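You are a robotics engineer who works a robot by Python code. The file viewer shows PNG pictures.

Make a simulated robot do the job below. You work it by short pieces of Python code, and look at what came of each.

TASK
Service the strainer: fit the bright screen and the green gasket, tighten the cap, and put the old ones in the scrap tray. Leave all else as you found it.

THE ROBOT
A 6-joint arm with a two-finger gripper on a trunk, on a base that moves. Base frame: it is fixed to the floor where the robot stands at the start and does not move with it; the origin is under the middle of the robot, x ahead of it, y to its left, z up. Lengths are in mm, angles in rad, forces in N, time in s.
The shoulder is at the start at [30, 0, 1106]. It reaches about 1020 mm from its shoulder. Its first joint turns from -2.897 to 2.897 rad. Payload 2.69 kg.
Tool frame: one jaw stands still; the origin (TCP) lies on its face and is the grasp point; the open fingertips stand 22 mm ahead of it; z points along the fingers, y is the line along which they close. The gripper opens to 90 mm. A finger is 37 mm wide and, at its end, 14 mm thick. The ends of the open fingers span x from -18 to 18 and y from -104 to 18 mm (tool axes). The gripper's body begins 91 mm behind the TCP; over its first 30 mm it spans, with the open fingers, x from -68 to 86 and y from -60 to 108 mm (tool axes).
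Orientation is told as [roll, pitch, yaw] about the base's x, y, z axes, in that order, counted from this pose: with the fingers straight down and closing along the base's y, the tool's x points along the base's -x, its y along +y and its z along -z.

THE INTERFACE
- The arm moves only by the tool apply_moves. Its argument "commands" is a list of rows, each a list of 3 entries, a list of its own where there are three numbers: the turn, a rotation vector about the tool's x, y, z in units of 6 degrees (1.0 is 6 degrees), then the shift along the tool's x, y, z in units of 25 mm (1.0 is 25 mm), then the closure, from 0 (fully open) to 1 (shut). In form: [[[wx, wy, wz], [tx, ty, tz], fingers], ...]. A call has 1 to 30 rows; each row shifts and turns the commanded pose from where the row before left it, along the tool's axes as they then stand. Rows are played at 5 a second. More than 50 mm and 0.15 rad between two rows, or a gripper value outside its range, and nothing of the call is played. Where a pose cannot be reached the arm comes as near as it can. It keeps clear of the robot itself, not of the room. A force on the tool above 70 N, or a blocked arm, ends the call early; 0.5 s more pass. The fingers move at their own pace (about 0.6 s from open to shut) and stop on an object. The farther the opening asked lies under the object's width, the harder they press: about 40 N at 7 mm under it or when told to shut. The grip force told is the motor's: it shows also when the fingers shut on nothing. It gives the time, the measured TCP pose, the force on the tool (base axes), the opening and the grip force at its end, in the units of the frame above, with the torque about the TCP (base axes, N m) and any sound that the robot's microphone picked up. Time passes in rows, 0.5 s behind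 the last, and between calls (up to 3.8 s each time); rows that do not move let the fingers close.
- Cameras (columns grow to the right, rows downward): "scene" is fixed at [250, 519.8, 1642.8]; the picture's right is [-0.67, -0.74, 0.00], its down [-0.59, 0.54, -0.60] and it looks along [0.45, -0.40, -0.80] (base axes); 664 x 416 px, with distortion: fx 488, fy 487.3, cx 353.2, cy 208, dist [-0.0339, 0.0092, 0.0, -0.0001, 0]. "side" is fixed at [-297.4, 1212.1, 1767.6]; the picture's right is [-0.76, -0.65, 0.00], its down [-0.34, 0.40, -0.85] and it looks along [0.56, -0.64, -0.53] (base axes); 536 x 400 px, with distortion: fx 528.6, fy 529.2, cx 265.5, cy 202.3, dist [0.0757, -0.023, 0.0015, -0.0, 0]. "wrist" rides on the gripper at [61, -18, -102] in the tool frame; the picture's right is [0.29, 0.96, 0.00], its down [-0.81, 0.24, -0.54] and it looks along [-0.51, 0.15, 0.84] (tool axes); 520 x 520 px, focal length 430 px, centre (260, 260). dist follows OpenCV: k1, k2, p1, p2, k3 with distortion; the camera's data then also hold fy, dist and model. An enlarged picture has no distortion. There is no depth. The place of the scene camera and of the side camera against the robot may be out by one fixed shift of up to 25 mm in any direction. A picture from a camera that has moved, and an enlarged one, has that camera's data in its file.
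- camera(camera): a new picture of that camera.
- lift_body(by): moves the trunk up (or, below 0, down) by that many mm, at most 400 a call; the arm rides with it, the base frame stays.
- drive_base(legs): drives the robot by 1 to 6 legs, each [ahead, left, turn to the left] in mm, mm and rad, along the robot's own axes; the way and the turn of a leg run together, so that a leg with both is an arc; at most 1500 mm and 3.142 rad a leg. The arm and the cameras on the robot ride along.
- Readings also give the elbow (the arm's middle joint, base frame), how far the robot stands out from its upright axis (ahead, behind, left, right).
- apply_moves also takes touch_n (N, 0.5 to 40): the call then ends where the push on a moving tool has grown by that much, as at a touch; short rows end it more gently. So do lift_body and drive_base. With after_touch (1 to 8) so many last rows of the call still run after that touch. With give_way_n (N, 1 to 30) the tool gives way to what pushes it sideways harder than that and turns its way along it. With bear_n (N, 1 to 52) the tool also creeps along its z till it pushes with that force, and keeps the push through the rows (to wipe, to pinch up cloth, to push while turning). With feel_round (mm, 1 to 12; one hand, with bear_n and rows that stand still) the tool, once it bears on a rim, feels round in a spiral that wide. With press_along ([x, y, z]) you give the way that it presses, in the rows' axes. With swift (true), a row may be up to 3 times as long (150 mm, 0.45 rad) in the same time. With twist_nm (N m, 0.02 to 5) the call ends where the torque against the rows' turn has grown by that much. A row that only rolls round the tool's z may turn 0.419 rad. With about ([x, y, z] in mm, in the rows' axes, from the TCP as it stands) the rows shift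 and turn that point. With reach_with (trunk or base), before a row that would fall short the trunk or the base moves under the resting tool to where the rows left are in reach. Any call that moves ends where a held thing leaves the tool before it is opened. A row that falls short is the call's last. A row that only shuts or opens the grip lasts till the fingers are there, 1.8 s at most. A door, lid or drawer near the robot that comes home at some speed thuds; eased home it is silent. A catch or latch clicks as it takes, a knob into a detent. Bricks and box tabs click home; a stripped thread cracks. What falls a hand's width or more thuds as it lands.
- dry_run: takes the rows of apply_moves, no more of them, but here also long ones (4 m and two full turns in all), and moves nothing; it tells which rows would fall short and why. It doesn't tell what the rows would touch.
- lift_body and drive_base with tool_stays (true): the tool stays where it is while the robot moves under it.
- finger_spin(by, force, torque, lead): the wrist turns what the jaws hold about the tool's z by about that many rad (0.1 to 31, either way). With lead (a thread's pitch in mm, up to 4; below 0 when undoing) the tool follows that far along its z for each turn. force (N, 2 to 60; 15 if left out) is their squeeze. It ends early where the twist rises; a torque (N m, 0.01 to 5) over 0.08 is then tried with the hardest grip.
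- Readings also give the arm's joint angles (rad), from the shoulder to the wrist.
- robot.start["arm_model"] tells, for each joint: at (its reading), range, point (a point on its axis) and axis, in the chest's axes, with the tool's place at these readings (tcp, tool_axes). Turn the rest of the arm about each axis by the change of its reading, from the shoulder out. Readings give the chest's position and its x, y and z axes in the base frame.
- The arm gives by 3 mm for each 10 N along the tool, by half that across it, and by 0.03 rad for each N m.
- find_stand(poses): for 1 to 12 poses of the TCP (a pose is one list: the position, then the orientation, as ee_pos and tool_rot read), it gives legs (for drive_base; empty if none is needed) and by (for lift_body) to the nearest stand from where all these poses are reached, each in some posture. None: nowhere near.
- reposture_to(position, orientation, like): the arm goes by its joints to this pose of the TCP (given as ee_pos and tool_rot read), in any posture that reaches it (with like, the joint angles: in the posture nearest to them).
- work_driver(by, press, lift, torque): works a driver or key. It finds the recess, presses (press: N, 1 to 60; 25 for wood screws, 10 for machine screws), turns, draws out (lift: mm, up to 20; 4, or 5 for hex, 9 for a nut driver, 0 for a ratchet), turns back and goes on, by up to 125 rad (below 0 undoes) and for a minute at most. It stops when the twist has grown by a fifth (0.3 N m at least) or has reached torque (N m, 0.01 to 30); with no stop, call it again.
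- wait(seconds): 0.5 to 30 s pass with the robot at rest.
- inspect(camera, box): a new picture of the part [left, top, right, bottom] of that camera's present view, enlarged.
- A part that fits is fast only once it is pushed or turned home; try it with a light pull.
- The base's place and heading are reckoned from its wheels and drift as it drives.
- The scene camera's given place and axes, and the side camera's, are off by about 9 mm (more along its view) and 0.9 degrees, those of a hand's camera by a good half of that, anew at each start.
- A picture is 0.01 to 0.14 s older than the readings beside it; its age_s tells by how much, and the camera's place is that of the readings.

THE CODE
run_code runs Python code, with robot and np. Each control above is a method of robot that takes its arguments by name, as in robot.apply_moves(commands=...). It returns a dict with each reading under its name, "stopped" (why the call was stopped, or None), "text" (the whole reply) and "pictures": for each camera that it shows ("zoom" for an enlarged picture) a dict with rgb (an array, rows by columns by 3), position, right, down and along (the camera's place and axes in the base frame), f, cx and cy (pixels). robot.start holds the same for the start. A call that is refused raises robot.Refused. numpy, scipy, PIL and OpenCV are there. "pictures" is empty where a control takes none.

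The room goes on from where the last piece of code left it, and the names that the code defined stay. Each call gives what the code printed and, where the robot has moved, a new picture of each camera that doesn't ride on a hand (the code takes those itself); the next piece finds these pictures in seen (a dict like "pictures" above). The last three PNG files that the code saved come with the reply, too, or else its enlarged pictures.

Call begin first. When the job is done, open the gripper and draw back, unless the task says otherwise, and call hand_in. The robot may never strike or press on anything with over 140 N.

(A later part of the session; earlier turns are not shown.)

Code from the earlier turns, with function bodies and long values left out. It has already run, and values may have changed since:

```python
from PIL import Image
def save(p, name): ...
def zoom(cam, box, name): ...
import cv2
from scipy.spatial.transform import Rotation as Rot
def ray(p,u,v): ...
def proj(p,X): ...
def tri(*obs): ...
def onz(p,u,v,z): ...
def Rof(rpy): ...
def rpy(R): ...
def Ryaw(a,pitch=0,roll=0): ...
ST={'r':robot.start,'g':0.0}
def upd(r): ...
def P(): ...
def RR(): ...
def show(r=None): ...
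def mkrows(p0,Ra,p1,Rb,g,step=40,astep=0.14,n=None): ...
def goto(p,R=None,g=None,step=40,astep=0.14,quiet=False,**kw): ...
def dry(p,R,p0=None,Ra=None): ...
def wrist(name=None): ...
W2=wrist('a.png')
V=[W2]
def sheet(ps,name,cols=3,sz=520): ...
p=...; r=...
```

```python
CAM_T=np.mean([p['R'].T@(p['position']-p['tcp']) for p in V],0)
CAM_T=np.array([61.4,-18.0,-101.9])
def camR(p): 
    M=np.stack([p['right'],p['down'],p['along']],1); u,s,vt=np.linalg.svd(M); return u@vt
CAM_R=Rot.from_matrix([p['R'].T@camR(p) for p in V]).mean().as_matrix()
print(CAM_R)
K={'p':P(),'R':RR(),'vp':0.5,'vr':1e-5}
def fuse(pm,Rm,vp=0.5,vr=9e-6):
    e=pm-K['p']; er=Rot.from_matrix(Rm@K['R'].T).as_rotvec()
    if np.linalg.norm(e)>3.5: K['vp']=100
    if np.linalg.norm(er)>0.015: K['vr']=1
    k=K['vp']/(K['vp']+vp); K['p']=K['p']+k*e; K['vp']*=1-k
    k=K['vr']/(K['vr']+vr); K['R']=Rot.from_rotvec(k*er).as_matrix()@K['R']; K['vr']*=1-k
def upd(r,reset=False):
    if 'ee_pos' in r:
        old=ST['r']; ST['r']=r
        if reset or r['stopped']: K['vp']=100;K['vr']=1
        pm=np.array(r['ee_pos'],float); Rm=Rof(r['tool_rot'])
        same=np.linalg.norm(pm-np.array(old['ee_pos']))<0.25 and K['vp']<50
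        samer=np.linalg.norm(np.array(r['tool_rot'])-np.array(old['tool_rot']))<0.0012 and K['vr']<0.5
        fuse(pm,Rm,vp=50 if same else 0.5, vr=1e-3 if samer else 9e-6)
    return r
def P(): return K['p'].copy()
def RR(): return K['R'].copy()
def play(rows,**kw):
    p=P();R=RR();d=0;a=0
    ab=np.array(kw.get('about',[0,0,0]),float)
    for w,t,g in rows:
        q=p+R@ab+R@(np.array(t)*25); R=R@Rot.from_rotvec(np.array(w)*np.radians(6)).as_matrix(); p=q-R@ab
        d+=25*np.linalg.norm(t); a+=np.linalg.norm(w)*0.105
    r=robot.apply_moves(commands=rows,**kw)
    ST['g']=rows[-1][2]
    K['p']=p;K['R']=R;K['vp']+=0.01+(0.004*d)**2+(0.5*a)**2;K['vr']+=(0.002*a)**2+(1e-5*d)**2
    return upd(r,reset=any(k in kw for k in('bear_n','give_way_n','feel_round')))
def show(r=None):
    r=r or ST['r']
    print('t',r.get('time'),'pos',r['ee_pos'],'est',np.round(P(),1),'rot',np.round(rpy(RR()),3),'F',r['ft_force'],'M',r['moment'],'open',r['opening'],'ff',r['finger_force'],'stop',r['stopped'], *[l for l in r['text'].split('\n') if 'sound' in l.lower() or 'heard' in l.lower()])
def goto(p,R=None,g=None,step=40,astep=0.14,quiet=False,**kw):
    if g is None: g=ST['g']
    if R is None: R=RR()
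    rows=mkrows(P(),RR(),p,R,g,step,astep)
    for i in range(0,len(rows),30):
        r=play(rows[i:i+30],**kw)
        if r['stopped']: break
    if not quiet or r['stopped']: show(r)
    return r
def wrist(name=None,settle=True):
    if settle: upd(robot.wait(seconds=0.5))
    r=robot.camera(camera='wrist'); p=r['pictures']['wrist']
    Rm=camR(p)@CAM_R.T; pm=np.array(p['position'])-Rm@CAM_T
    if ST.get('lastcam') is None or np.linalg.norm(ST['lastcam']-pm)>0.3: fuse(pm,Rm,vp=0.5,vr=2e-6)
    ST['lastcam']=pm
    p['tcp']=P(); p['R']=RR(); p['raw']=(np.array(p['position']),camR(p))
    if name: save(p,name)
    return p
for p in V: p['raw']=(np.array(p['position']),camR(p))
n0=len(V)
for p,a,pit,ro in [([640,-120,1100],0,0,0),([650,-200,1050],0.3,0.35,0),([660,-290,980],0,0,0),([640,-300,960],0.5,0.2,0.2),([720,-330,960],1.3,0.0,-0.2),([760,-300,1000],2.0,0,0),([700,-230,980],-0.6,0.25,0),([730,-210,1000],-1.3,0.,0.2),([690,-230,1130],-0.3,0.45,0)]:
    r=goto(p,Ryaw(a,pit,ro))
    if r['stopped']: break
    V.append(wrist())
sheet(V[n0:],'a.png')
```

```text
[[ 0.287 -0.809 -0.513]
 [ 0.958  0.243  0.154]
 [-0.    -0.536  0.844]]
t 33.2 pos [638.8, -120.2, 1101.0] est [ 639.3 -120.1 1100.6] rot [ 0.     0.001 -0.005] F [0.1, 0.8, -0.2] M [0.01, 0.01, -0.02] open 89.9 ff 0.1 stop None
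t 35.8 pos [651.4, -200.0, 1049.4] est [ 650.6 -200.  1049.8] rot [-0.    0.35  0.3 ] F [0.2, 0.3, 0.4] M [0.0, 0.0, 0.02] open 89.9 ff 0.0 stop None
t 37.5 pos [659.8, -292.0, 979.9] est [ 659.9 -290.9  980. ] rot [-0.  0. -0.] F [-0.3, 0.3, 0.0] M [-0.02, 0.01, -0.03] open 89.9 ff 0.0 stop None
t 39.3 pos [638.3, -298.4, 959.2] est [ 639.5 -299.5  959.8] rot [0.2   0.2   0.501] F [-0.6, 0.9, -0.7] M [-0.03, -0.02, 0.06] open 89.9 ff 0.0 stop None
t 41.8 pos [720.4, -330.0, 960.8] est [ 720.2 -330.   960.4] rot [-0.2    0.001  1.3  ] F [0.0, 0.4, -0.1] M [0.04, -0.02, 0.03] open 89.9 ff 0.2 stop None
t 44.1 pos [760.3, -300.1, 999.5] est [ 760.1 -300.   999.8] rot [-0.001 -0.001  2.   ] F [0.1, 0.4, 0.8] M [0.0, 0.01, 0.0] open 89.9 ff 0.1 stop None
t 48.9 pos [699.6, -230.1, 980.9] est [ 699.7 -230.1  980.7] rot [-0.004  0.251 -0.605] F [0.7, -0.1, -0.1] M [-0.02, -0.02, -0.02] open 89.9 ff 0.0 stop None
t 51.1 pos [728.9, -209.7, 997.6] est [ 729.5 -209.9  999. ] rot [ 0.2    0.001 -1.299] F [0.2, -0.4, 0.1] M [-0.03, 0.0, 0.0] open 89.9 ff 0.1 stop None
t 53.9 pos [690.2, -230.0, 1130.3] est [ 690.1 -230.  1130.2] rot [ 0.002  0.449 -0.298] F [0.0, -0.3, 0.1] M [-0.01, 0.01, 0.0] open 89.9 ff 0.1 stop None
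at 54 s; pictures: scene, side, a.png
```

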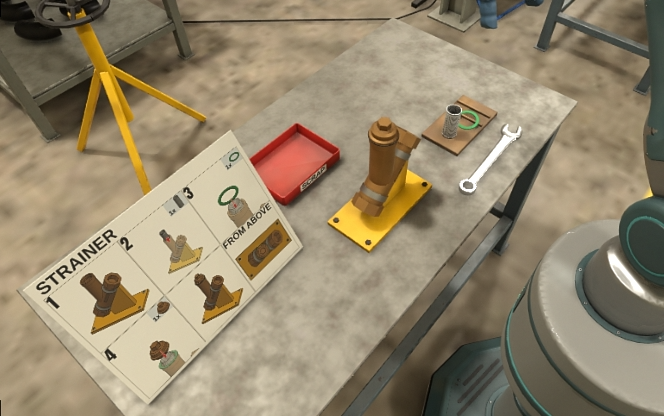

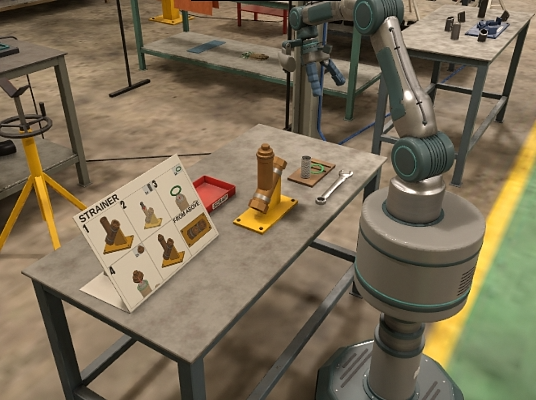

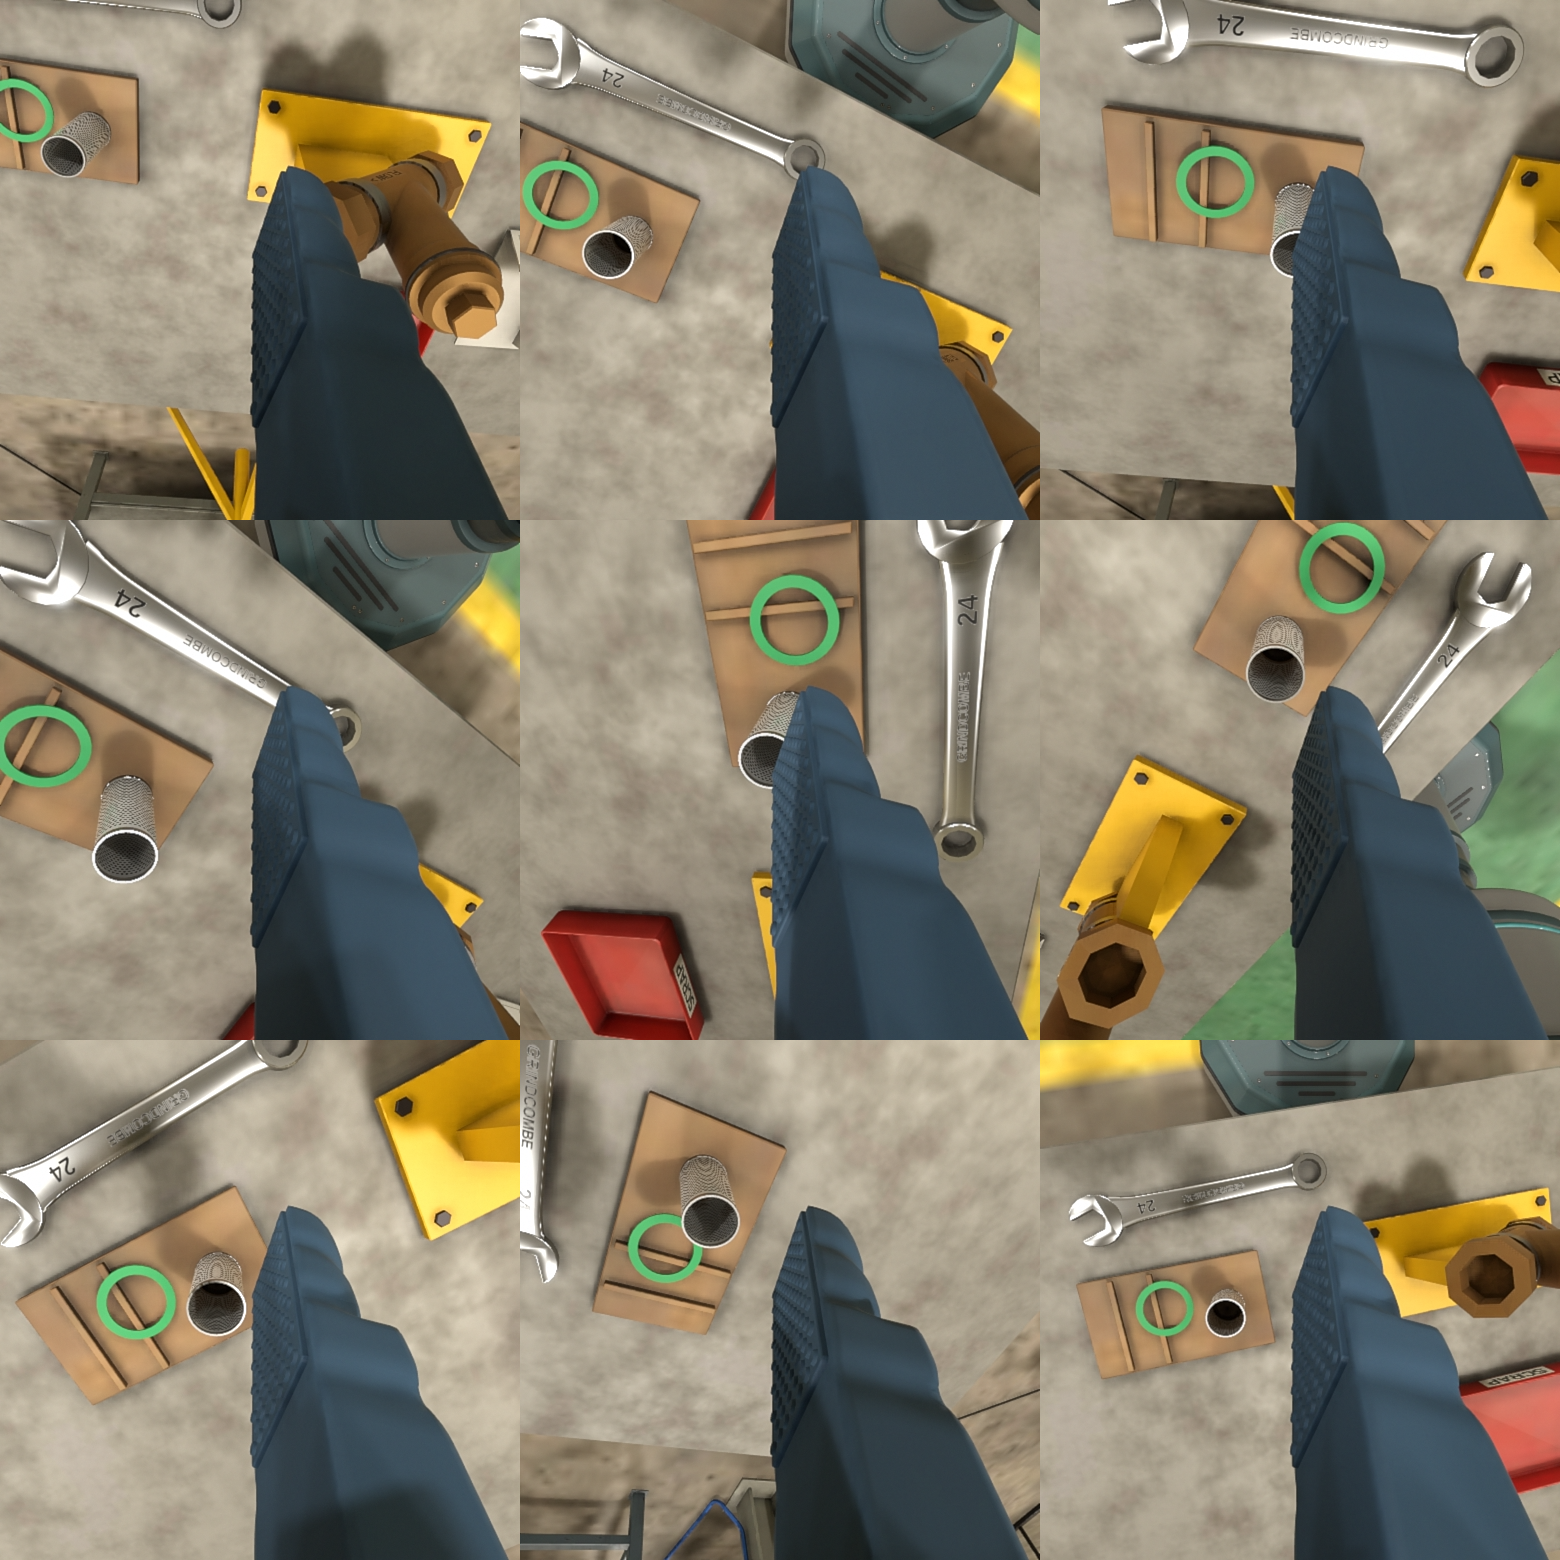

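```python
from scipy.optimize import least_squares
from scipy import ndimage as ndi
fm=np.zeros((520,520),np.uint8)
cv2.fillPoly(fm,[np.array([[283,158],[325,165],[350,215],[368,270],[408,285],[428,355],[470,420],[519,510],[519,519],[245,519],[243,255]])],1)
FM=fm>0
def cam(p,R,t,f=430.2):
    return dict(position=t,right=R[:,0],down=R[:,1],along=R[:,2],f=f,cx=260.,cy=260.)
def rect(p,z,x0=480,y0=-560,nx=640,ny=800,s=1.0,img=None):
    xs=x0+np.arange(nx)*s; ys=y0+np.arange(ny)*s
    X,Y=np.meshgrid(xs,ys,indexing='ij')
    pts=np.stack([X.ravel(),Y.ravel(),np.full(X.size,z)],1)
    uv=proj(p,pts).reshape(nx,ny,2).astype(np.float32)
    dep=((pts-p['position'])@p['along']).reshape(nx,ny); uv[dep<1]=-10
    im=np.asarray(p['rgb']) if img is None else img
    return cv2.remap(im,uv[...,0],uv[...,1],cv2.INTER_CUBIC if img is None else cv2.INTER_LINEAR),uv
def tablemask(p):
    im=cv2.GaussianBlur(np.asarray(p['rgb']),(0,0),1.0).astype(float)
    mx=im.max(2);mn=im.min(2); g=cv2.GaussianBlur(im.mean(2),(0,0),1); gr=np.hypot(*np.gradient(g))
    m=((mx-mn)/(mx+1)<0.25)&(im[...,0]>=im[...,2])&(mx>80)&(mx<225)&(gr<5)&~FM
    m[:3]=0;m[-3:]=0;m[:,:3]=0;m[:,-3:]=0
    return ndi.binary_erosion(m,iterations=3)
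def build(Vs,z):
    out=[]
    for p in Vs:
        im,uv=rect(p,z); m,_=rect(p,z,img=tablemask(p).astype(np.float32)); m=m>0.99
        X=480+np.arange(640)[:,None]; Y=-560+np.arange(800)[None,:]
        dd=0.989*X+0.148*Y
        m&=(dd>505)&(dd<1100)&(Y>-520)
        g=np.log(im.astype(np.float32).mean(2)+1); mf=m.astype(np.float32)
        a=cv2.GaussianBlur(g*mf,(0,0),1.5)/(cv2.GaussianBlur(mf,(0,0),1.5)+1e-6); b=cv2.GaussianBlur(g*mf,(0,0),8)/(cv2.GaussianBlur(mf,(0,0),8)+1e-6)
        out.append(((a-b)*mf,m,uv))
    return out
def match(B,h=22,sr=12):
    tr=[]
    for i in range(h+sr,640-h-sr,24):
        for j in range(h+sr,800-h-sr,24):
            ok=[k for k,(g,m,uv) in enumerate(B) if m[i-h:i+h+1,j-h:j+h+1].all()]
            if len(ok)<3: continue
            k0=max(ok,key=lambda k:np.linalg.norm(B[k][2][i+1,j]-B[k][2][i,j])*np.linalg.norm(B[k][2][i,j+1]-B[k][2][i,j]))
            T=B[k0][0][i-h:i+h+1,j-h:j+h+1]; obs=[(k0,*B[k0][2][i,j])]
            for k in ok:
                if k==k0: continue
                c=cv2.matchTemplate(B[k][0][i-h-sr:i+h+sr+1,j-h-sr:j+h+sr+1],T,cv2.TM_CCOEFF_NORMED)
                a,b=np.unravel_index(c.argmax(),c.shape)
                if c[a,b]<0.8 or a in(0,2*sr) or b in(0,2*sr): continue
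                da=0.5*(c[a-1,b]-c[a+1,b])/(c[a-1,b]-2*c[a,b]+c[a+1,b]); db_=0.5*(c[a,b-1]-c[a,b+1])/(c[a,b-1]-2*c[a,b]+c[a,b+1])
                ii=i+a+da-sr;jj=j+b+db_-sr
                obs.append((k,*[float(ndi.map_coordinates(B[k][2][...,q],[[ii],[jj]],order=1)[0]) for q in(0,1)]))
            if len(obs)>=3: tr.append(obs)
    return tr
B=build(V,745); TR=match(B); print(len(TR),sum(map(len,TR)),np.bincount([o[0] for t in TR for o in t]))
def solve(TR,V,x0=None):
    n=len(V); idx=np.array([o[0] for t in TR for o in t]); uv=np.array([o[1:] for t in TR for o in t],float); tid=np.array([i for i,t in enumerate(TR) for o in t]); cnt=np.bincount(tid)
    d=np.c_[(uv-260)/430.2,np.ones(len(uv))]
    def poses(x):
        Rs=[];ts=[]
        for k,p in enumerate(V):
            t,R=p['raw']; e=x[7+6*k:13+6*k]
            R=Rot.from_rotvec(e[3:]*1e-3).as_matrix()@R
            ts.append(t+e[:3]+R@CAM_R.T@x[:3]); Rs.append(R@Rot.from_rotvec(x[3:6]*1e-3).as_matrix())
        return np.array(Rs),np.array(ts)
    def res(x):
        Rs,ts=poses(x); w=np.einsum('nij,nj->ni',Rs[idx],d); s=(x[6]-ts[idx,2])/w[:,2]; X=ts[idx,:2]+w[:,:2]*s[:,None]
        M=np.stack([np.bincount(tid,X[:,q])/cnt for q in(0,1)],1)
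        e=x[7:].reshape(n,6)
        r=((X-M[tid])/(s[:,None]/430.2)).ravel()/0.5
        r=r/np.sqrt(1+(r/3)**2)**0.5
        return np.r_[r,(e[:,:3]/0.7).ravel(),(e[:,3:]/1.2).ravel(),x[:3]/5,x[3:6]/10]
    if x0 is None: x0=np.zeros(7+6*n);x0[6]=745
    s=least_squares(res,x0)
    cov=np.linalg.inv(s.jac.T@s.jac)
    print('HE',s.x[:7],'sd',np.sqrt(np.diag(cov))[:7],'rms',np.sqrt(np.mean(s.fun[:2*len(uv)]**2))*0.5, 'pose rms',s.x[7:].reshape(n,6).std(0))
    return s.x,poses(s.x)
xs,(Rs,ts)=solve(TR,V)
for p,R,t in zip(V,Rs,ts): p.update(cam(p,R,t))
B=build(V,xs[6]); TR=match(B,sr=5); print(len(TR),sum(map(len,TR)),np.bincount([o[0] for t in TR for o in t]))
xs,(Rs,ts)=solve(TR,V,xs)
for p,R,t in zip(V,Rs,ts): p.update(cam(p,R,t))
```

```text
193 992 [ 91  96  65  18  68  27  81 100  77  76  40  60  11  51  54  77]
HE [ -4.212  -1.128   3.801  -9.043   8.24    7.19  740.511] sd [0.49  0.424 1.246 0.736 1.198 1.957 1.389] rms 0.09759569315339257 pose rms [0.497 0.349 0.371 0.53  0.856 0.942]
238 1303 [114 107 107  41  98  81  89 123  78  93  48  80  31  53  68  92]
HE [ -3.855  -1.186   3.659  -9.687   8.211   7.44  740.424] sd [0.441 0.386 1.233 0.595 1.137 1.884 1.371] rms 0.08359577801574122 pose rms [0.53  0.4   0.43  0.513 0.857 1.004]
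at 54 s; pictures: none, as the robot has not moved
```

```python
HE_T=CAM_T+xs[:3]; HE_R=CAM_R@Rot.from_rotvec(xs[3:6]*1e-3).as_matrix(); ZT=xs[6]
def setpose(p):
    p['tcp']=P();p['R']=RR(); R=RR()@HE_R
    p.update(position=P()+RR()@HE_T,right=R[:,0],down=R[:,1],along=R[:,2])
_wrist0=wrist
def wrist(name=None,settle=True):
    p=_wrist0(name,settle); setpose(p); return p
def wzoom(box,name=None,base=None):
    p=robot.inspect(camera='wrist',box=[int(round(b)) for b in box])['pictures']['zoom']; setpose(p)
    if base is not None:
        for k in('position','right','down','along'): p[k]=base[k]
    if name: save(p,name)
    return p
def wlook(X,half=80,name=None,base=None):
    b=base if base is not None else wrist()
    u,v=proj(b,X)[0]; u=np.clip(u,half,520-half); v=np.clip(v,half,520-half)
    z=wzoom([u-half,v-half,u+half,v+half],name,b); z['base']=b; return z
print(tri((V[3],141,485),(V[7],475,321)))
CAP=tri((V[3],141,485),(V[7],475,321))[0]
def viewpose(X,yaw,pitch=0,dist=190,uv=(150,200),roll=0):
    R=Ryaw(yaw)@Rot.from_euler('yx',[pitch,roll]).as_matrix()
    d=np.array([(uv[0]-260)/430.2,(uv[1]-260)/430.2,1]); d/=np.linalg.norm(d)
    return np.array(X)-R@(HE_T+HE_R@d*dist),R
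for a in (-1.2,0,1.2,2.2):
    print(viewpose(CAP,a,dist=200)[0])
```

```text
(array([ 704.559,   29.276, 1005.725]), [1.36, 1.36])
[ 730.263   76.261 1083.713]
[ 670.081   70.258 1083.713]
[ 653.869   11.991 1083.713]
[ 691.716  -22.717 1083.713]
at 54 s; pictures: none, as the robot has not moved
```

```python
CV=[]
for a in (-1.4,-0.3,0.9,2.1):
    p,R=viewpose(CAP,a,dist=200)
    r=goto(p,R)
    if r['stopped']: break
    CV.append(wlook(CAP-[0,0,15],half=100))
sheet(CV,'a.png',cols=2)
print([ (z['f'],z['cx'],z['cy'],z['rgb'].shape) for z in CV])
```

```text
t 57.5 pos [739.3, 69.2, 1083.2] est [ 739.3   69.4 1083.3] rot [-0.003 -0.001 -1.403] F [-1.1, 0.0, -0.5] M [0.0, 0.01, 0.0] open 89.9 ff 0.1 stop None
t 60.1 pos [683.8, 79.5, 1083.6] est [ 683.8   79.1 1083.7] rot [-0.     0.    -0.297] F [0.8, 0.4, 0.3] M [0.0, 0.03, 0.01] open 89.9 ff 0.1 stop None
t 62.8 pos [650.4, 28.6, 1083.5] est [ 650.7   28.2 1083.6] rot [ 0.    -0.003  0.9  ] F [-0.4, 0.7, -1.4] M [0.0, -0.02, -0.04] open 89.9 ff 0.1 stop None
t 65.6 pos [685.2, -22.4, 1083.0] est [ 685.9  -21.8 1083.3] rot [0.001 0.003 2.101] F [0.2, 0.1, 0.0] M [0.02, 0.05, -0.01] open 89.9 ff 0.0 stop None
[(1118.6, 527.8, 452.4, (520, 520, 3)), (1118.6, 533.0, 452.4, (520, 520, 3)), (1118.6, 533.0, 452.4, (520, 520, 3)), (1118.6, 538.2, 447.2, (520, 520, 3))]
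at 66 s; pictures: scene, side, a.png
```

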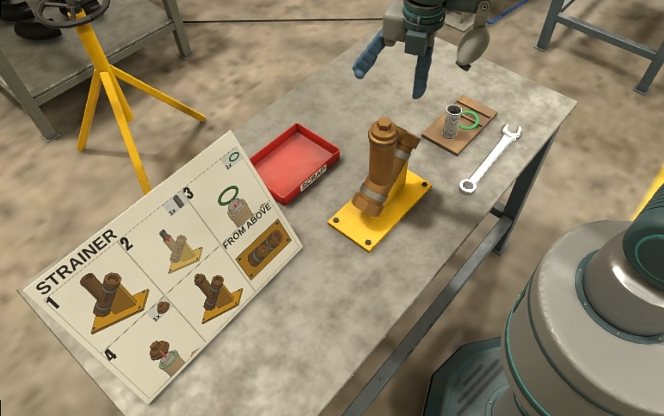

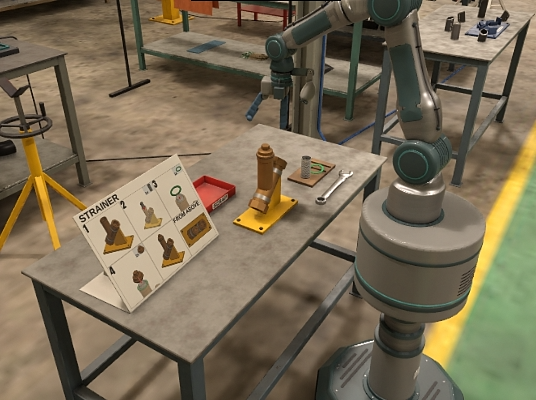

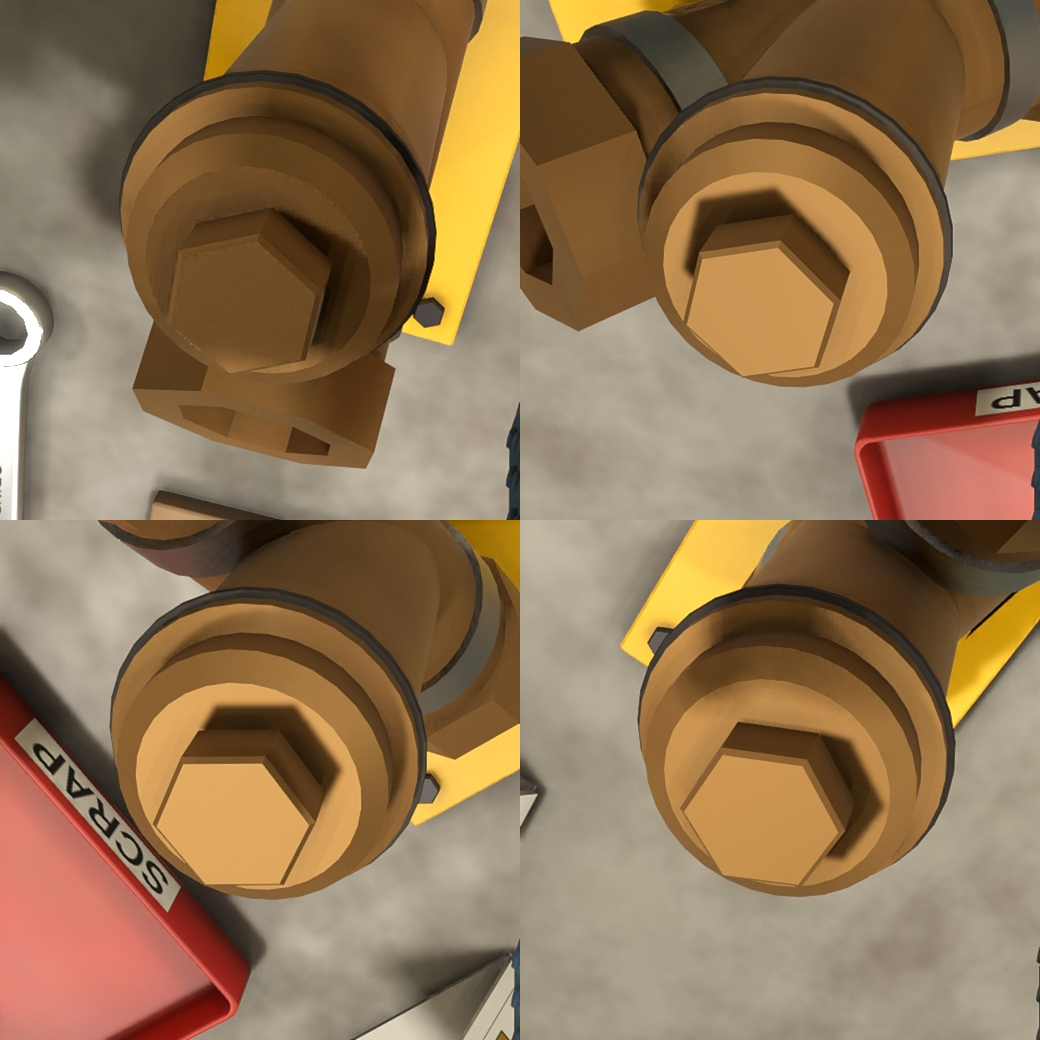

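```python
def circ(c,r,n=90,tilt=(0,0)):
    a=np.linspace(0,2*np.pi,n,endpoint=False)
    return np.array(c)+np.c_[r*np.cos(a),r*np.sin(a),0*a]@Rot.from_rotvec([tilt[0],tilt[1],0]).as_matrix().T
def hexv(c,r,a0,tilt=(0,0)):
    a=a0+np.arange(6)*np.pi/3
    return np.array(c)+np.c_[r*np.cos(a),r*np.sin(a),0*a]@Rot.from_rotvec([tilt[0],tilt[1],0]).as_matrix().T
def hexpts(c,r,a0,tilt=(0,0),n=10):
    v=hexv(c,r,a0,tilt); s=np.linspace(0.12,0.88,n)[:,None]
    return [v[i]*(1-s)+v[(i+1)%6]*s for i in range(6)]
def draw(p,curves,closed=True,col=(0,255,255),sc=1,img=None):
    im=cv2.resize(np.asarray(p['rgb']),None,fx=sc,fy=sc,interpolation=cv2.INTER_CUBIC) if img is None else img
    for c in curves:
        uv=(proj(p,c)+PIXO+0.5)*sc-0.5
        cv2.polylines(im,[np.round(uv*16).astype(np.int32)],closed,col,1,cv2.LINE_AA,4)
    return im
PIXO=0.0
def edgefit(views,model,x0,free=None,srs=(6,3,2),verbose=True,minc=1.0,vis=None,off=False):
    x=np.array(x0,float); free=list(range(len(x))) if free is None else free
    ims=[cv2.GaussianBlur(np.asarray(p['rgb']).astype(np.float32),(0,0),0.8) for p in views]
    o=np.zeros((len(views),2))
    for sr in srs:
        data=[]
        for k,(p,im) in enumerate(zip(views,ims)):
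            cs=model(x); uv=[proj(p,c)+o[k] for c in cs]; tg=np.vstack([np.gradient(u,axis=0) for u in uv]); uv=np.vstack(uv)
            nn=np.c_[tg[:,1],-tg[:,0]]; nn/=np.linalg.norm(nn,axis=1)[:,None]+1e-9
            s=np.arange(-sr-1,sr+1.01,0.25); q=uv[:,None]+nn[:,None]*s[None,:,None]
            prof=np.stack([ndi.map_coordinates(im[...,c],[q[...,1],q[...,0]],order=1,mode='nearest') for c in range(3)],-1)
            g=np.linalg.norm(prof[:,4:]-prof[:,:-4],axis=2); ss=s[2:-2]
            j=g.argmax(1); gm=g.max(1); ok=(gm>minc*3)&(j>0)&(j<len(ss)-1)&(uv>3).all(1)&(uv[:,0]<im.shape[1]-4)&(uv[:,1]<im.shape[0]-4)
            if vis is not None: ok&=vis(p,np.vstack(cs),uv)
            w=np.clip(g-0.7*gm[:,None],0,None)*(np.abs(ss[None]-ss[j][:,None])<1.6); sj=(w*ss).sum(1)/(w.sum(1)+1e-9)
            data.append((ok,uv+nn*sj[:,None],nn))
        def res(y):
            xx=x.copy(); xx[free]=y[:len(free)]; X=np.vstack(model(xx)); oo=y[len(free):].reshape(-1,2) if off else o
            r=[(((proj(p,X)+oo[k]-t)*nn).sum(1))[ok] for k,(p,(ok,t,nn)) in enumerate(zip(views,data))]
            if off: r.append(oo.ravel()*0.1)
            return np.concatenate(r)
        s=least_squares(res,np.r_[x[free],o.ravel()] if off else x[free],loss='soft_l1' if sr>2 else 'cauchy',f_scale=0.7); x[free]=s.x[:len(free)]
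        if off: o=s.x[len(free):].reshape(-1,2)
    if verbose: print('fit',x,'n',len(s.fun),'med',np.median(np.abs(s.fun)).round(2), ('off',o.ravel().round(1)) if off else '')
    return x
obs=[[(178,253),(259,233),(318,290),(305,357),(229,373),(166,324)],[(180,260),(259,241),(319,301),(294,365),(217,376),(166,323)],[(184,243),(265,243),(310,307),(282,363),(203,362),(157,304)],[(201,229),(282,238),(321,305),(277,364),(200,355),(164,292)]]
c,e=tri(*[(p,*np.mean(o,0)) for p,o in zip(CV,obs)]); print(c,e)
for p,o in zip(CV,obs):
    X=np.array([onz(p,*q,c[2]) for q in o]); d=X-X.mean(0); print(X.mean(0),np.linalg.norm(d,axis=1),np.degrees(np.arctan2(d[:,1],d[:,0]))%60)
a0=np.angle(np.exp(6j*np.arctan2(d[:,1],d[:,0])).mean())/6
hx=edgefit(CV,lambda x:hexpts(x[:3],x[3],x[4]),[*c,13.7,a0],off=True)
hx2=edgefit(CV,lambda x:hexpts(x[:3],x[3],x[4],x[5:7]),[*hx,0,0],off=True)
sheet([draw(p,[hexv(hx[:3],hx[3],hx[4]),circ(hx[:3]-[0,0,14],21),circ(hx[:3]-[0,0,38],32)]) for p in CV],'a.png',cols=2)
```

```text
[ 705.371   28.887 1009.109] [0.19, 0.68, 0.15, 0.66]
[ 705.336   28.779 1009.109] [13.38  13.821 13.335 13.534 13.446 13.874] [39.983 37.376 39.044 40.514 38.152 39.697]
[ 706.313   29.069 1009.109] [12.745 13.806 13.88  13.018 13.565 12.92 ] [40.869 38.119 38.025 37.968 34.821 38.224]
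[ 705.422   29.257 1009.109] [12.929 12.993 12.832 13.081 12.924 12.897] [38.129 36.828 35.961 39.194 35.524 36.893]
[ 704.818   28.486 1009.109] [13.293 13.579 13.396 13.337 13.732 12.772] [37.799 39.742 41.549 36.677 38.12  41.219]
fit [ 704.507   36.353 1012.042   13.195   -0.373] n 221 med 0.37 ('off', array([ -5.6,  32.3, -39. ,  -0.5, -24.3, -40.1,  30.4, -35.2]))
fit [ 704.558   36.133 1012.      13.727   -0.381   -0.076    0.022] n 76 med 0.19 ('off', array([ 1.8,  5.7,  4.7,  1.8,  3.7, -1. , -1.3,  0.8]))
at 66 s; pictures: a.png
```

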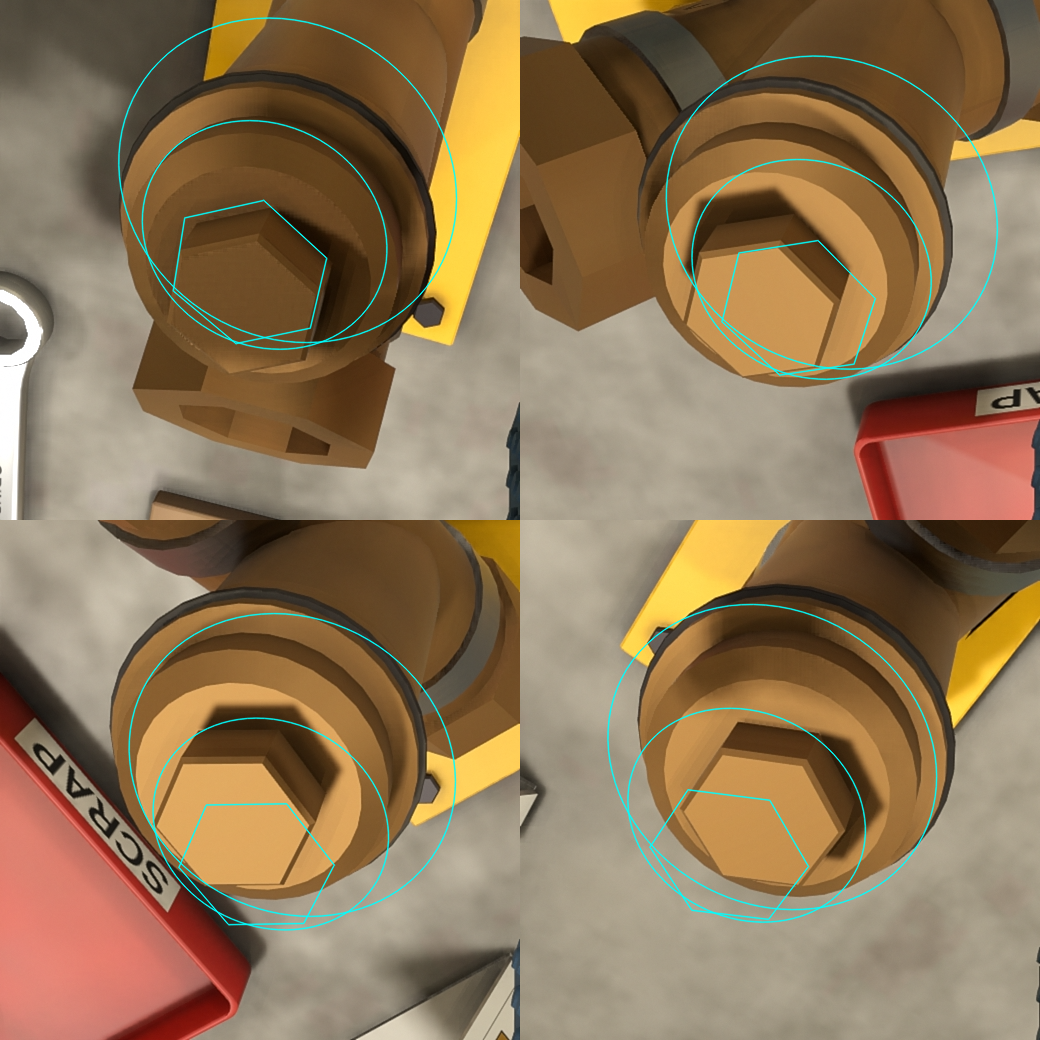

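```python
def edgefit(views,model,x0,free=None,srs=(6,3,2),verbose=True,minc=1.0,vis=None,off=False):
    x=np.array(x0,float); free=list(range(len(x))) if free is None else free
    ims=[cv2.GaussianBlur(np.asarray(p['rgb']).astype(np.float32),(0,0),0.8) for p in views]
    o=np.zeros((len(views),2))
    for sr in srs:
        data=[]
        for k,(p,im) in enumerate(zip(views,ims)):
            cs=model(x); uv=[proj(p,c)+o[k] for c in cs]; tg=np.vstack([np.gradient(u,axis=0) for u in uv]); uv=np.vstack(uv)
            nn=np.c_[tg[:,1],-tg[:,0]]; nn/=np.linalg.norm(nn,axis=1)[:,None]+1e-9
            s=np.arange(-sr-1,sr+1.01,0.25); q=uv[:,None]+nn[:,None]*s[None,:,None]
            prof=np.stack([ndi.map_coordinates(im[...,c],[q[...,1],q[...,0]],order=1,mode='nearest') for c in range(3)],-1)
            g=np.linalg.norm(prof[:,4:]-prof[:,:-4],axis=2); ss=s[2:-2]
            j=g.argmax(1); gm=g.max(1); ok=(gm>minc*3)&(j>0)&(j<len(ss)-1)&(uv>3).all(1)&(uv[:,0]<im.shape[1]-4)&(uv[:,1]<im.shape[0]-4)
            if vis is not None: ok&=vis(p,np.vstack(cs),uv)
            w=np.clip(g-0.7*gm[:,None],0,None)*(np.abs(ss[None]-ss[j][:,None])<1.6); sj=(w*ss).sum(1)/(w.sum(1)+1e-9)
            data.append((ok,uv+nn*sj[:,None],nn))
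        def res(y):
            xx=x.copy(); xx[free]=y[:len(free)]; X=np.vstack(model(xx)); oo=y[len(free):].reshape(-1,2) if off else o
            r=np.concatenate([(((proj(p,X)+oo[k]-t)*nn).sum(1))[ok] for k,(p,(ok,t,nn)) in enumerate(zip(views,data))])
            r=r/(1+(r/0.7)**2)**(0.25 if sr>2 else 0.35)
            return np.r_[r,oo.ravel()*0.3] if off else r
        s=least_squares(res,np.r_[x[free],o.ravel()] if off else x[free]); x[free]=s.x[:len(free)]
        if off: o=s.x[len(free):].reshape(-1,2)
    ST['off']=o
    if verbose: print('fit',x,'n',len(s.fun),'med',np.median(np.abs(s.fun)).round(2), ('off',o.ravel().round(1)) if off else '')
    return x
hx=edgefit(CV,lambda x:hexpts(x[:3],x[3],x[4]),[*c,13.3,a0],off=True,srs=(6,4,3,2))
for p,o in zip(CV,ST['off']): p['cx']+=o[0]; p['cy']+=o[1]
hx2=edgefit(CV,lambda x:hexpts(x[:3],x[3],x[4],x[5:7]),[*hx,0,0])
for nm,pts in dict(top=[[(146,262),(258,167),(370,268)],[(143,270),(255,172),(367,270)],[(136,258),(250,163),(362,262)],[(145,255),(258,160),(368,262)]],
                   cham=[[(126,235),(262,133)],[(125,240),(265,139),(396,262)],[(255,129),(388,255)],[(262,125),(396,250)]],
                   skirt=[[(262,117)],[(265,123)],[(255,113)],[(262,110)]],
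                   fl=[[(120,205),(270,84),(420,215)],[(120,205),(270,90),(420,220)],[(113,205),(262,82),(413,215)],[(120,200),(270,80),(422,215)]],
                   gas=[[(270,72),(435,230)],[(270,78),(433,235)],[(262,68),(427,235)],[(270,65),(435,230)]]).items():
    def res(x): return [np.linalg.norm((onz(p,*q,x[0])-hx[:3])[:2])-x[1] for p,o in zip(CV,pts) for q in o]
    s=least_squares(res,[990,25]); print(nm,s.x,np.abs(s.fun).max())
    f=edgefit(CV,lambda x:[circ(x[:3],x[3])],[hx[0],hx[1],*s.x],srs=(3,2))
sheet([draw(p,[hexv(hx[:3],hx[3],hx[4])]) for p in CV],'a.png',cols=2)
```

```text
fit [ 705.371   28.861 1010.152   12.793   -0.383] n 236 med 0.11 ('off', array([ 0.7,  0.5,  3.4,  3.8,  1. , -0.3,  5.6,  1.1]))
fit [ 705.371   28.861 1010.156   12.794   -0.383   -0.       0.001] n 238 med 0.1 
top [995.988  19.888] 0.397624309484538
fit [705.377  28.88  996.266  19.827] n 336 med 0.18 
cham [991.766  24.415] 0.37119243964751547
fit [705.389  28.887 992.221  24.292] n 330 med 0.23 
skirt [986.678  25.457] 0.06084749123113653
fit [705.2    28.812 986.278  25.318] n 186 med 0.64 
fl [979.625  28.778] 0.5546239091100205
fit [705.389  28.903 980.442  28.793] n 282 med 0.34 
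gas [975.527  30.231] 0.09038344021619693
fit [705.394  28.914 975.491  30.407] n 284 med 0.49
at 66 s; pictures: a.png
```

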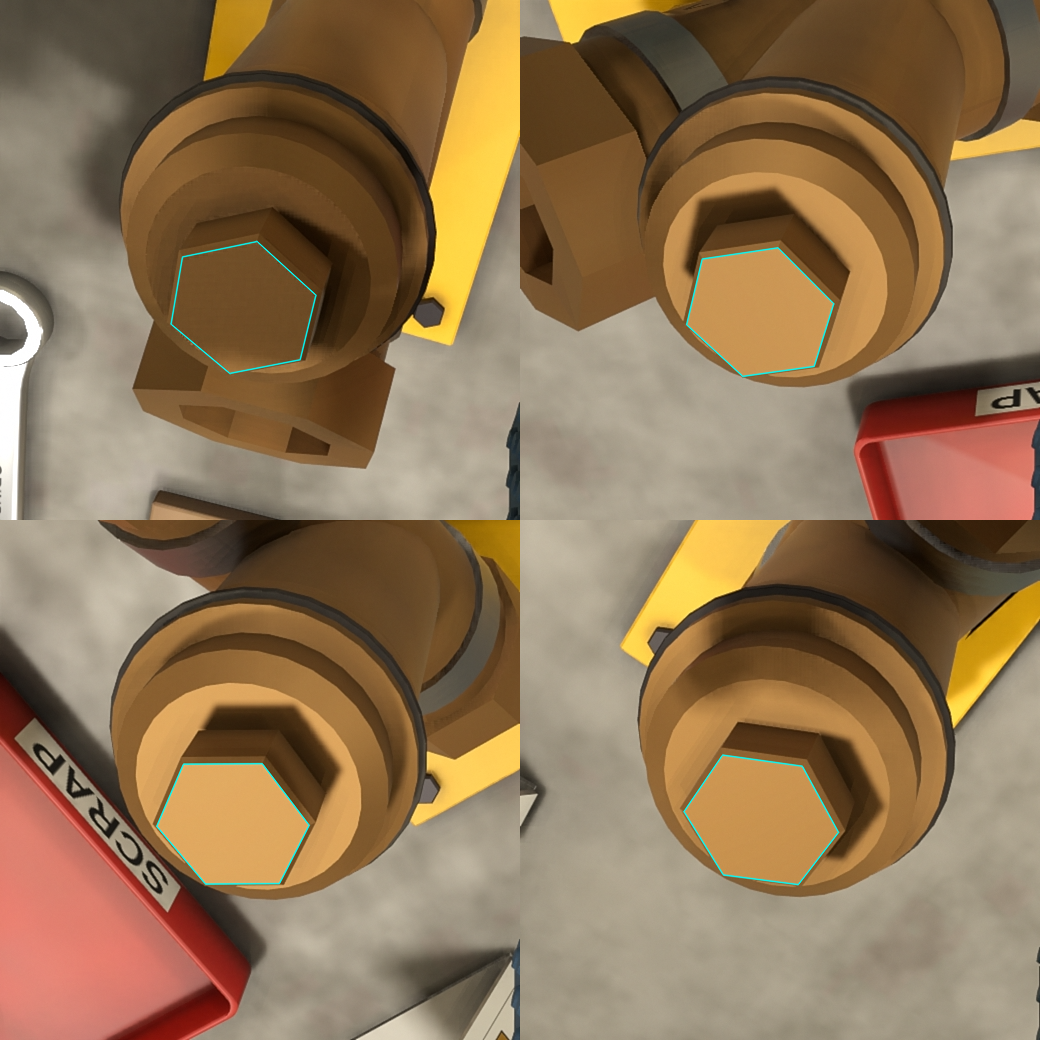

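```python
AX=np.array([705.4,28.9]); HEXA=hx[4]; CAP=np.array([*AX,1010.1])
RING=tri((V[0],413,67),(V[2],366,103),(V[5],152,43),(V[9],453,55))[0]; print(RING)
OPEN=tri((V[0],158,40),(V[4],57,117),(V[5],166,263))[0]; print(OPEN)
goto([640,-150,1090],Ryaw(0.9))
SV=[]
for a,d in ((1.4,220),(0.3,200),(-1.0,200)):
    p,R=viewpose(RING,a,dist=d); print(p)
    if a==1.4: goto([p[0],p[1]-30,1000],R)
    r=goto(p,R)
    if r['stopped']: break
    SV.append(wlook(RING,half=70))
sheet(SV+[s['base'] for s in SV],'a.png',cols=3)
```

```text
[ 604.265 -163.983  745.219]
[ 650.534 -399.882  747.462]
t 68.7 pos [639.8, -150.7, 1089.9] est [ 639.9 -150.4 1089.9] rot [0.    0.    0.899] F [-0.8, 0.2, 0.5] M [-0.03, 0.02, 0.01] open 89.9 ff 0.1 stop None
[ 554.307 -199.692  840.83 ]
t 70.7 pos [553.8, -230.2, 998.7] est [ 554.  -230.   999.2] rot [ 0.    -0.003  1.398] F [-0.3, -0.5, 0.2] M [0.02, 0.01, -0.01] open 89.9 ff 0.0 stop None
t 72.1 pos [555.2, -198.0, 839.4] est [ 554.8 -198.7  840. ] rot [-0.001 -0.     1.401] F [0.3, -0.3, -0.1] M [-0.01, 0.0, -0.02] open 89.9 ff 0.1 stop None
[ 559.216 -135.02   823.207]
t 74.9 pos [560.1, -135.0, 823.7] est [ 559.7 -135.   823.5] rot [0.    0.002 0.299] F [-0.2, 0.5, -0.5] M [0.02, 0.02, -0.03] open 89.9 ff 0.1 stop None
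[ 620.122 -112.828  823.207]
t 78.0 pos [621.7, -113.3, 822.9] est [ 621.  -113.1  823. ] rot [ 0.024 -0.013 -0.993] F [-1.5, -3.1, 4.6] M [0.39, -0.46, -0.11] open 89.9 ff 0.0 stop None
at 78 s; pictures: scene, side, a.png
```

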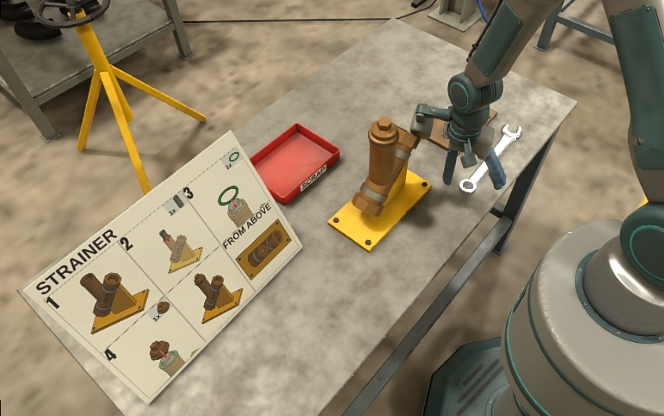

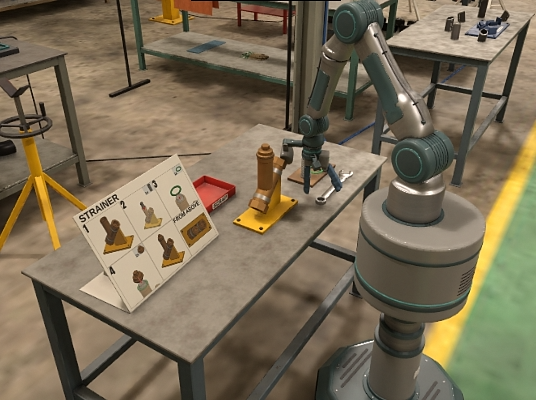

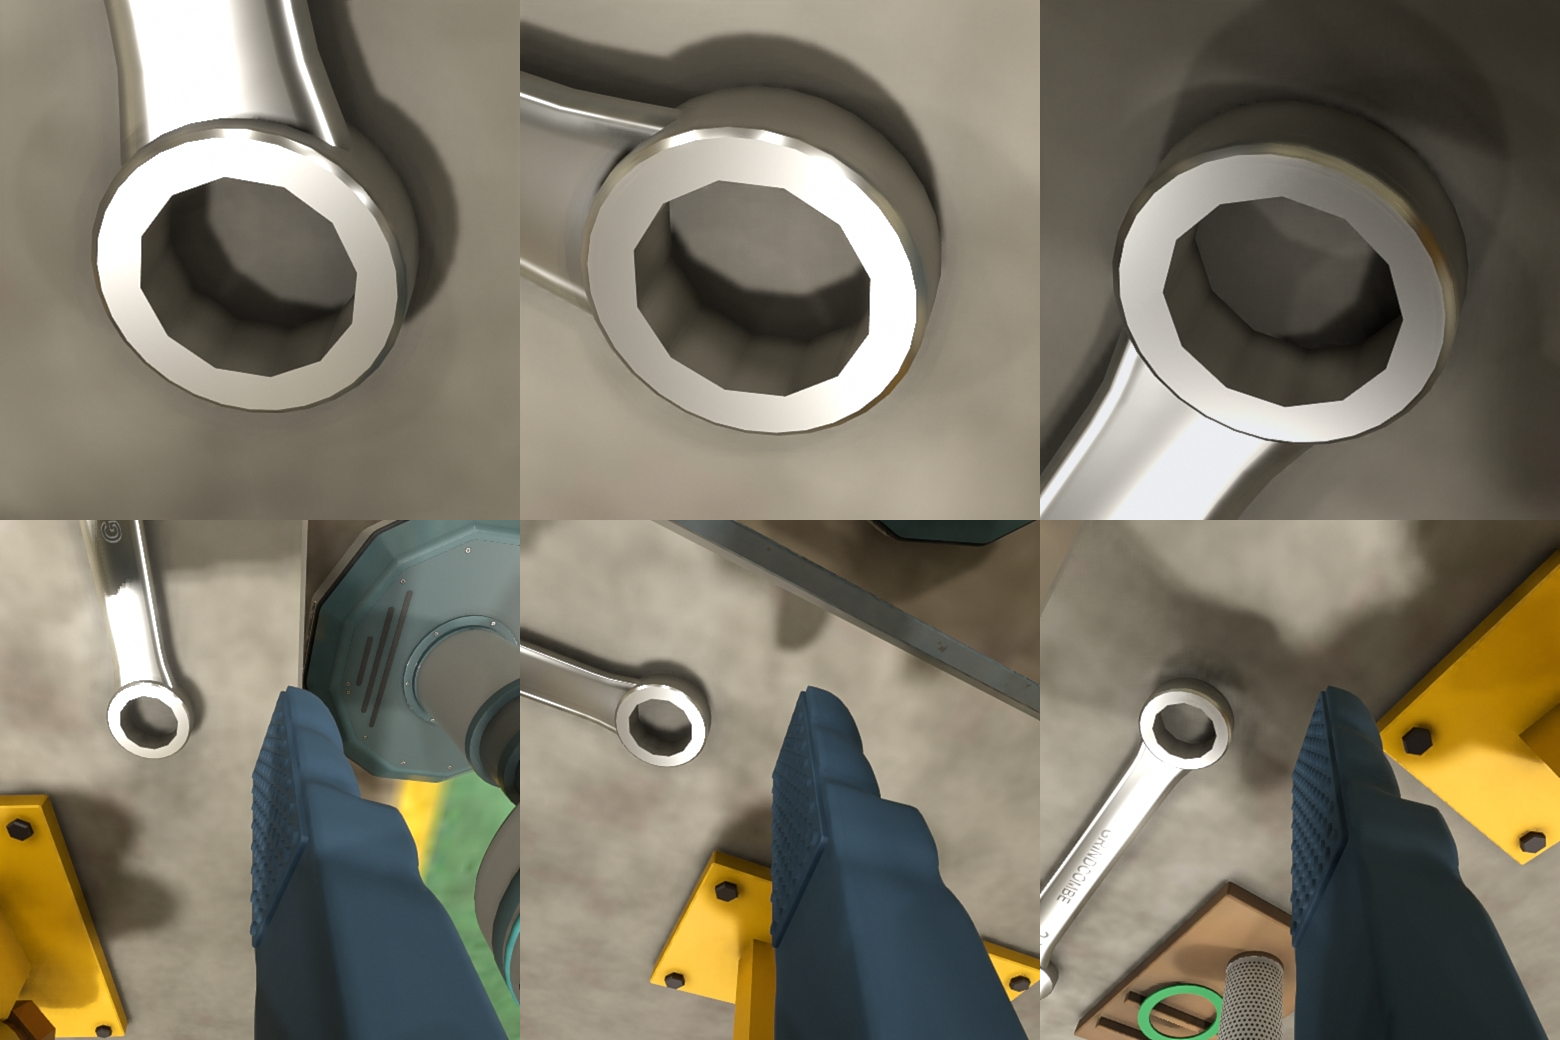

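```python
zoom('scene',[350,70,520,200],'b.png'); zoom('side',[250,110,360,210],'c.png')
r=goto([590,-135,823],Ryaw(-0.7),step=15,astep=0.06)
r=goto([560,-200,900],Ryaw(0.0))
zoom('side',[250,60,400,210],'a.png')
```

```text
t 80.1 pos [587.9, -133.9, 823.3] est [ 589.4 -134.7  823.1] rot [-0.002 -0.001 -0.698] F [-0.6, -0.1, -1.0] M [0.0, -0.01, -0.02] open 89.9 ff 0.0 stop None
t 81.6 pos [559.9, -199.4, 901.1] est [ 560.  -199.7  900.5] rot [-0.001 -0.001  0.001] F [0.0, -0.3, 0.7] M [0.01, 0.04, -0.03] open 89.9 ff 0.0 stop None
at 82 s; pictures: scene, side, b.png, c.png, a.png
```

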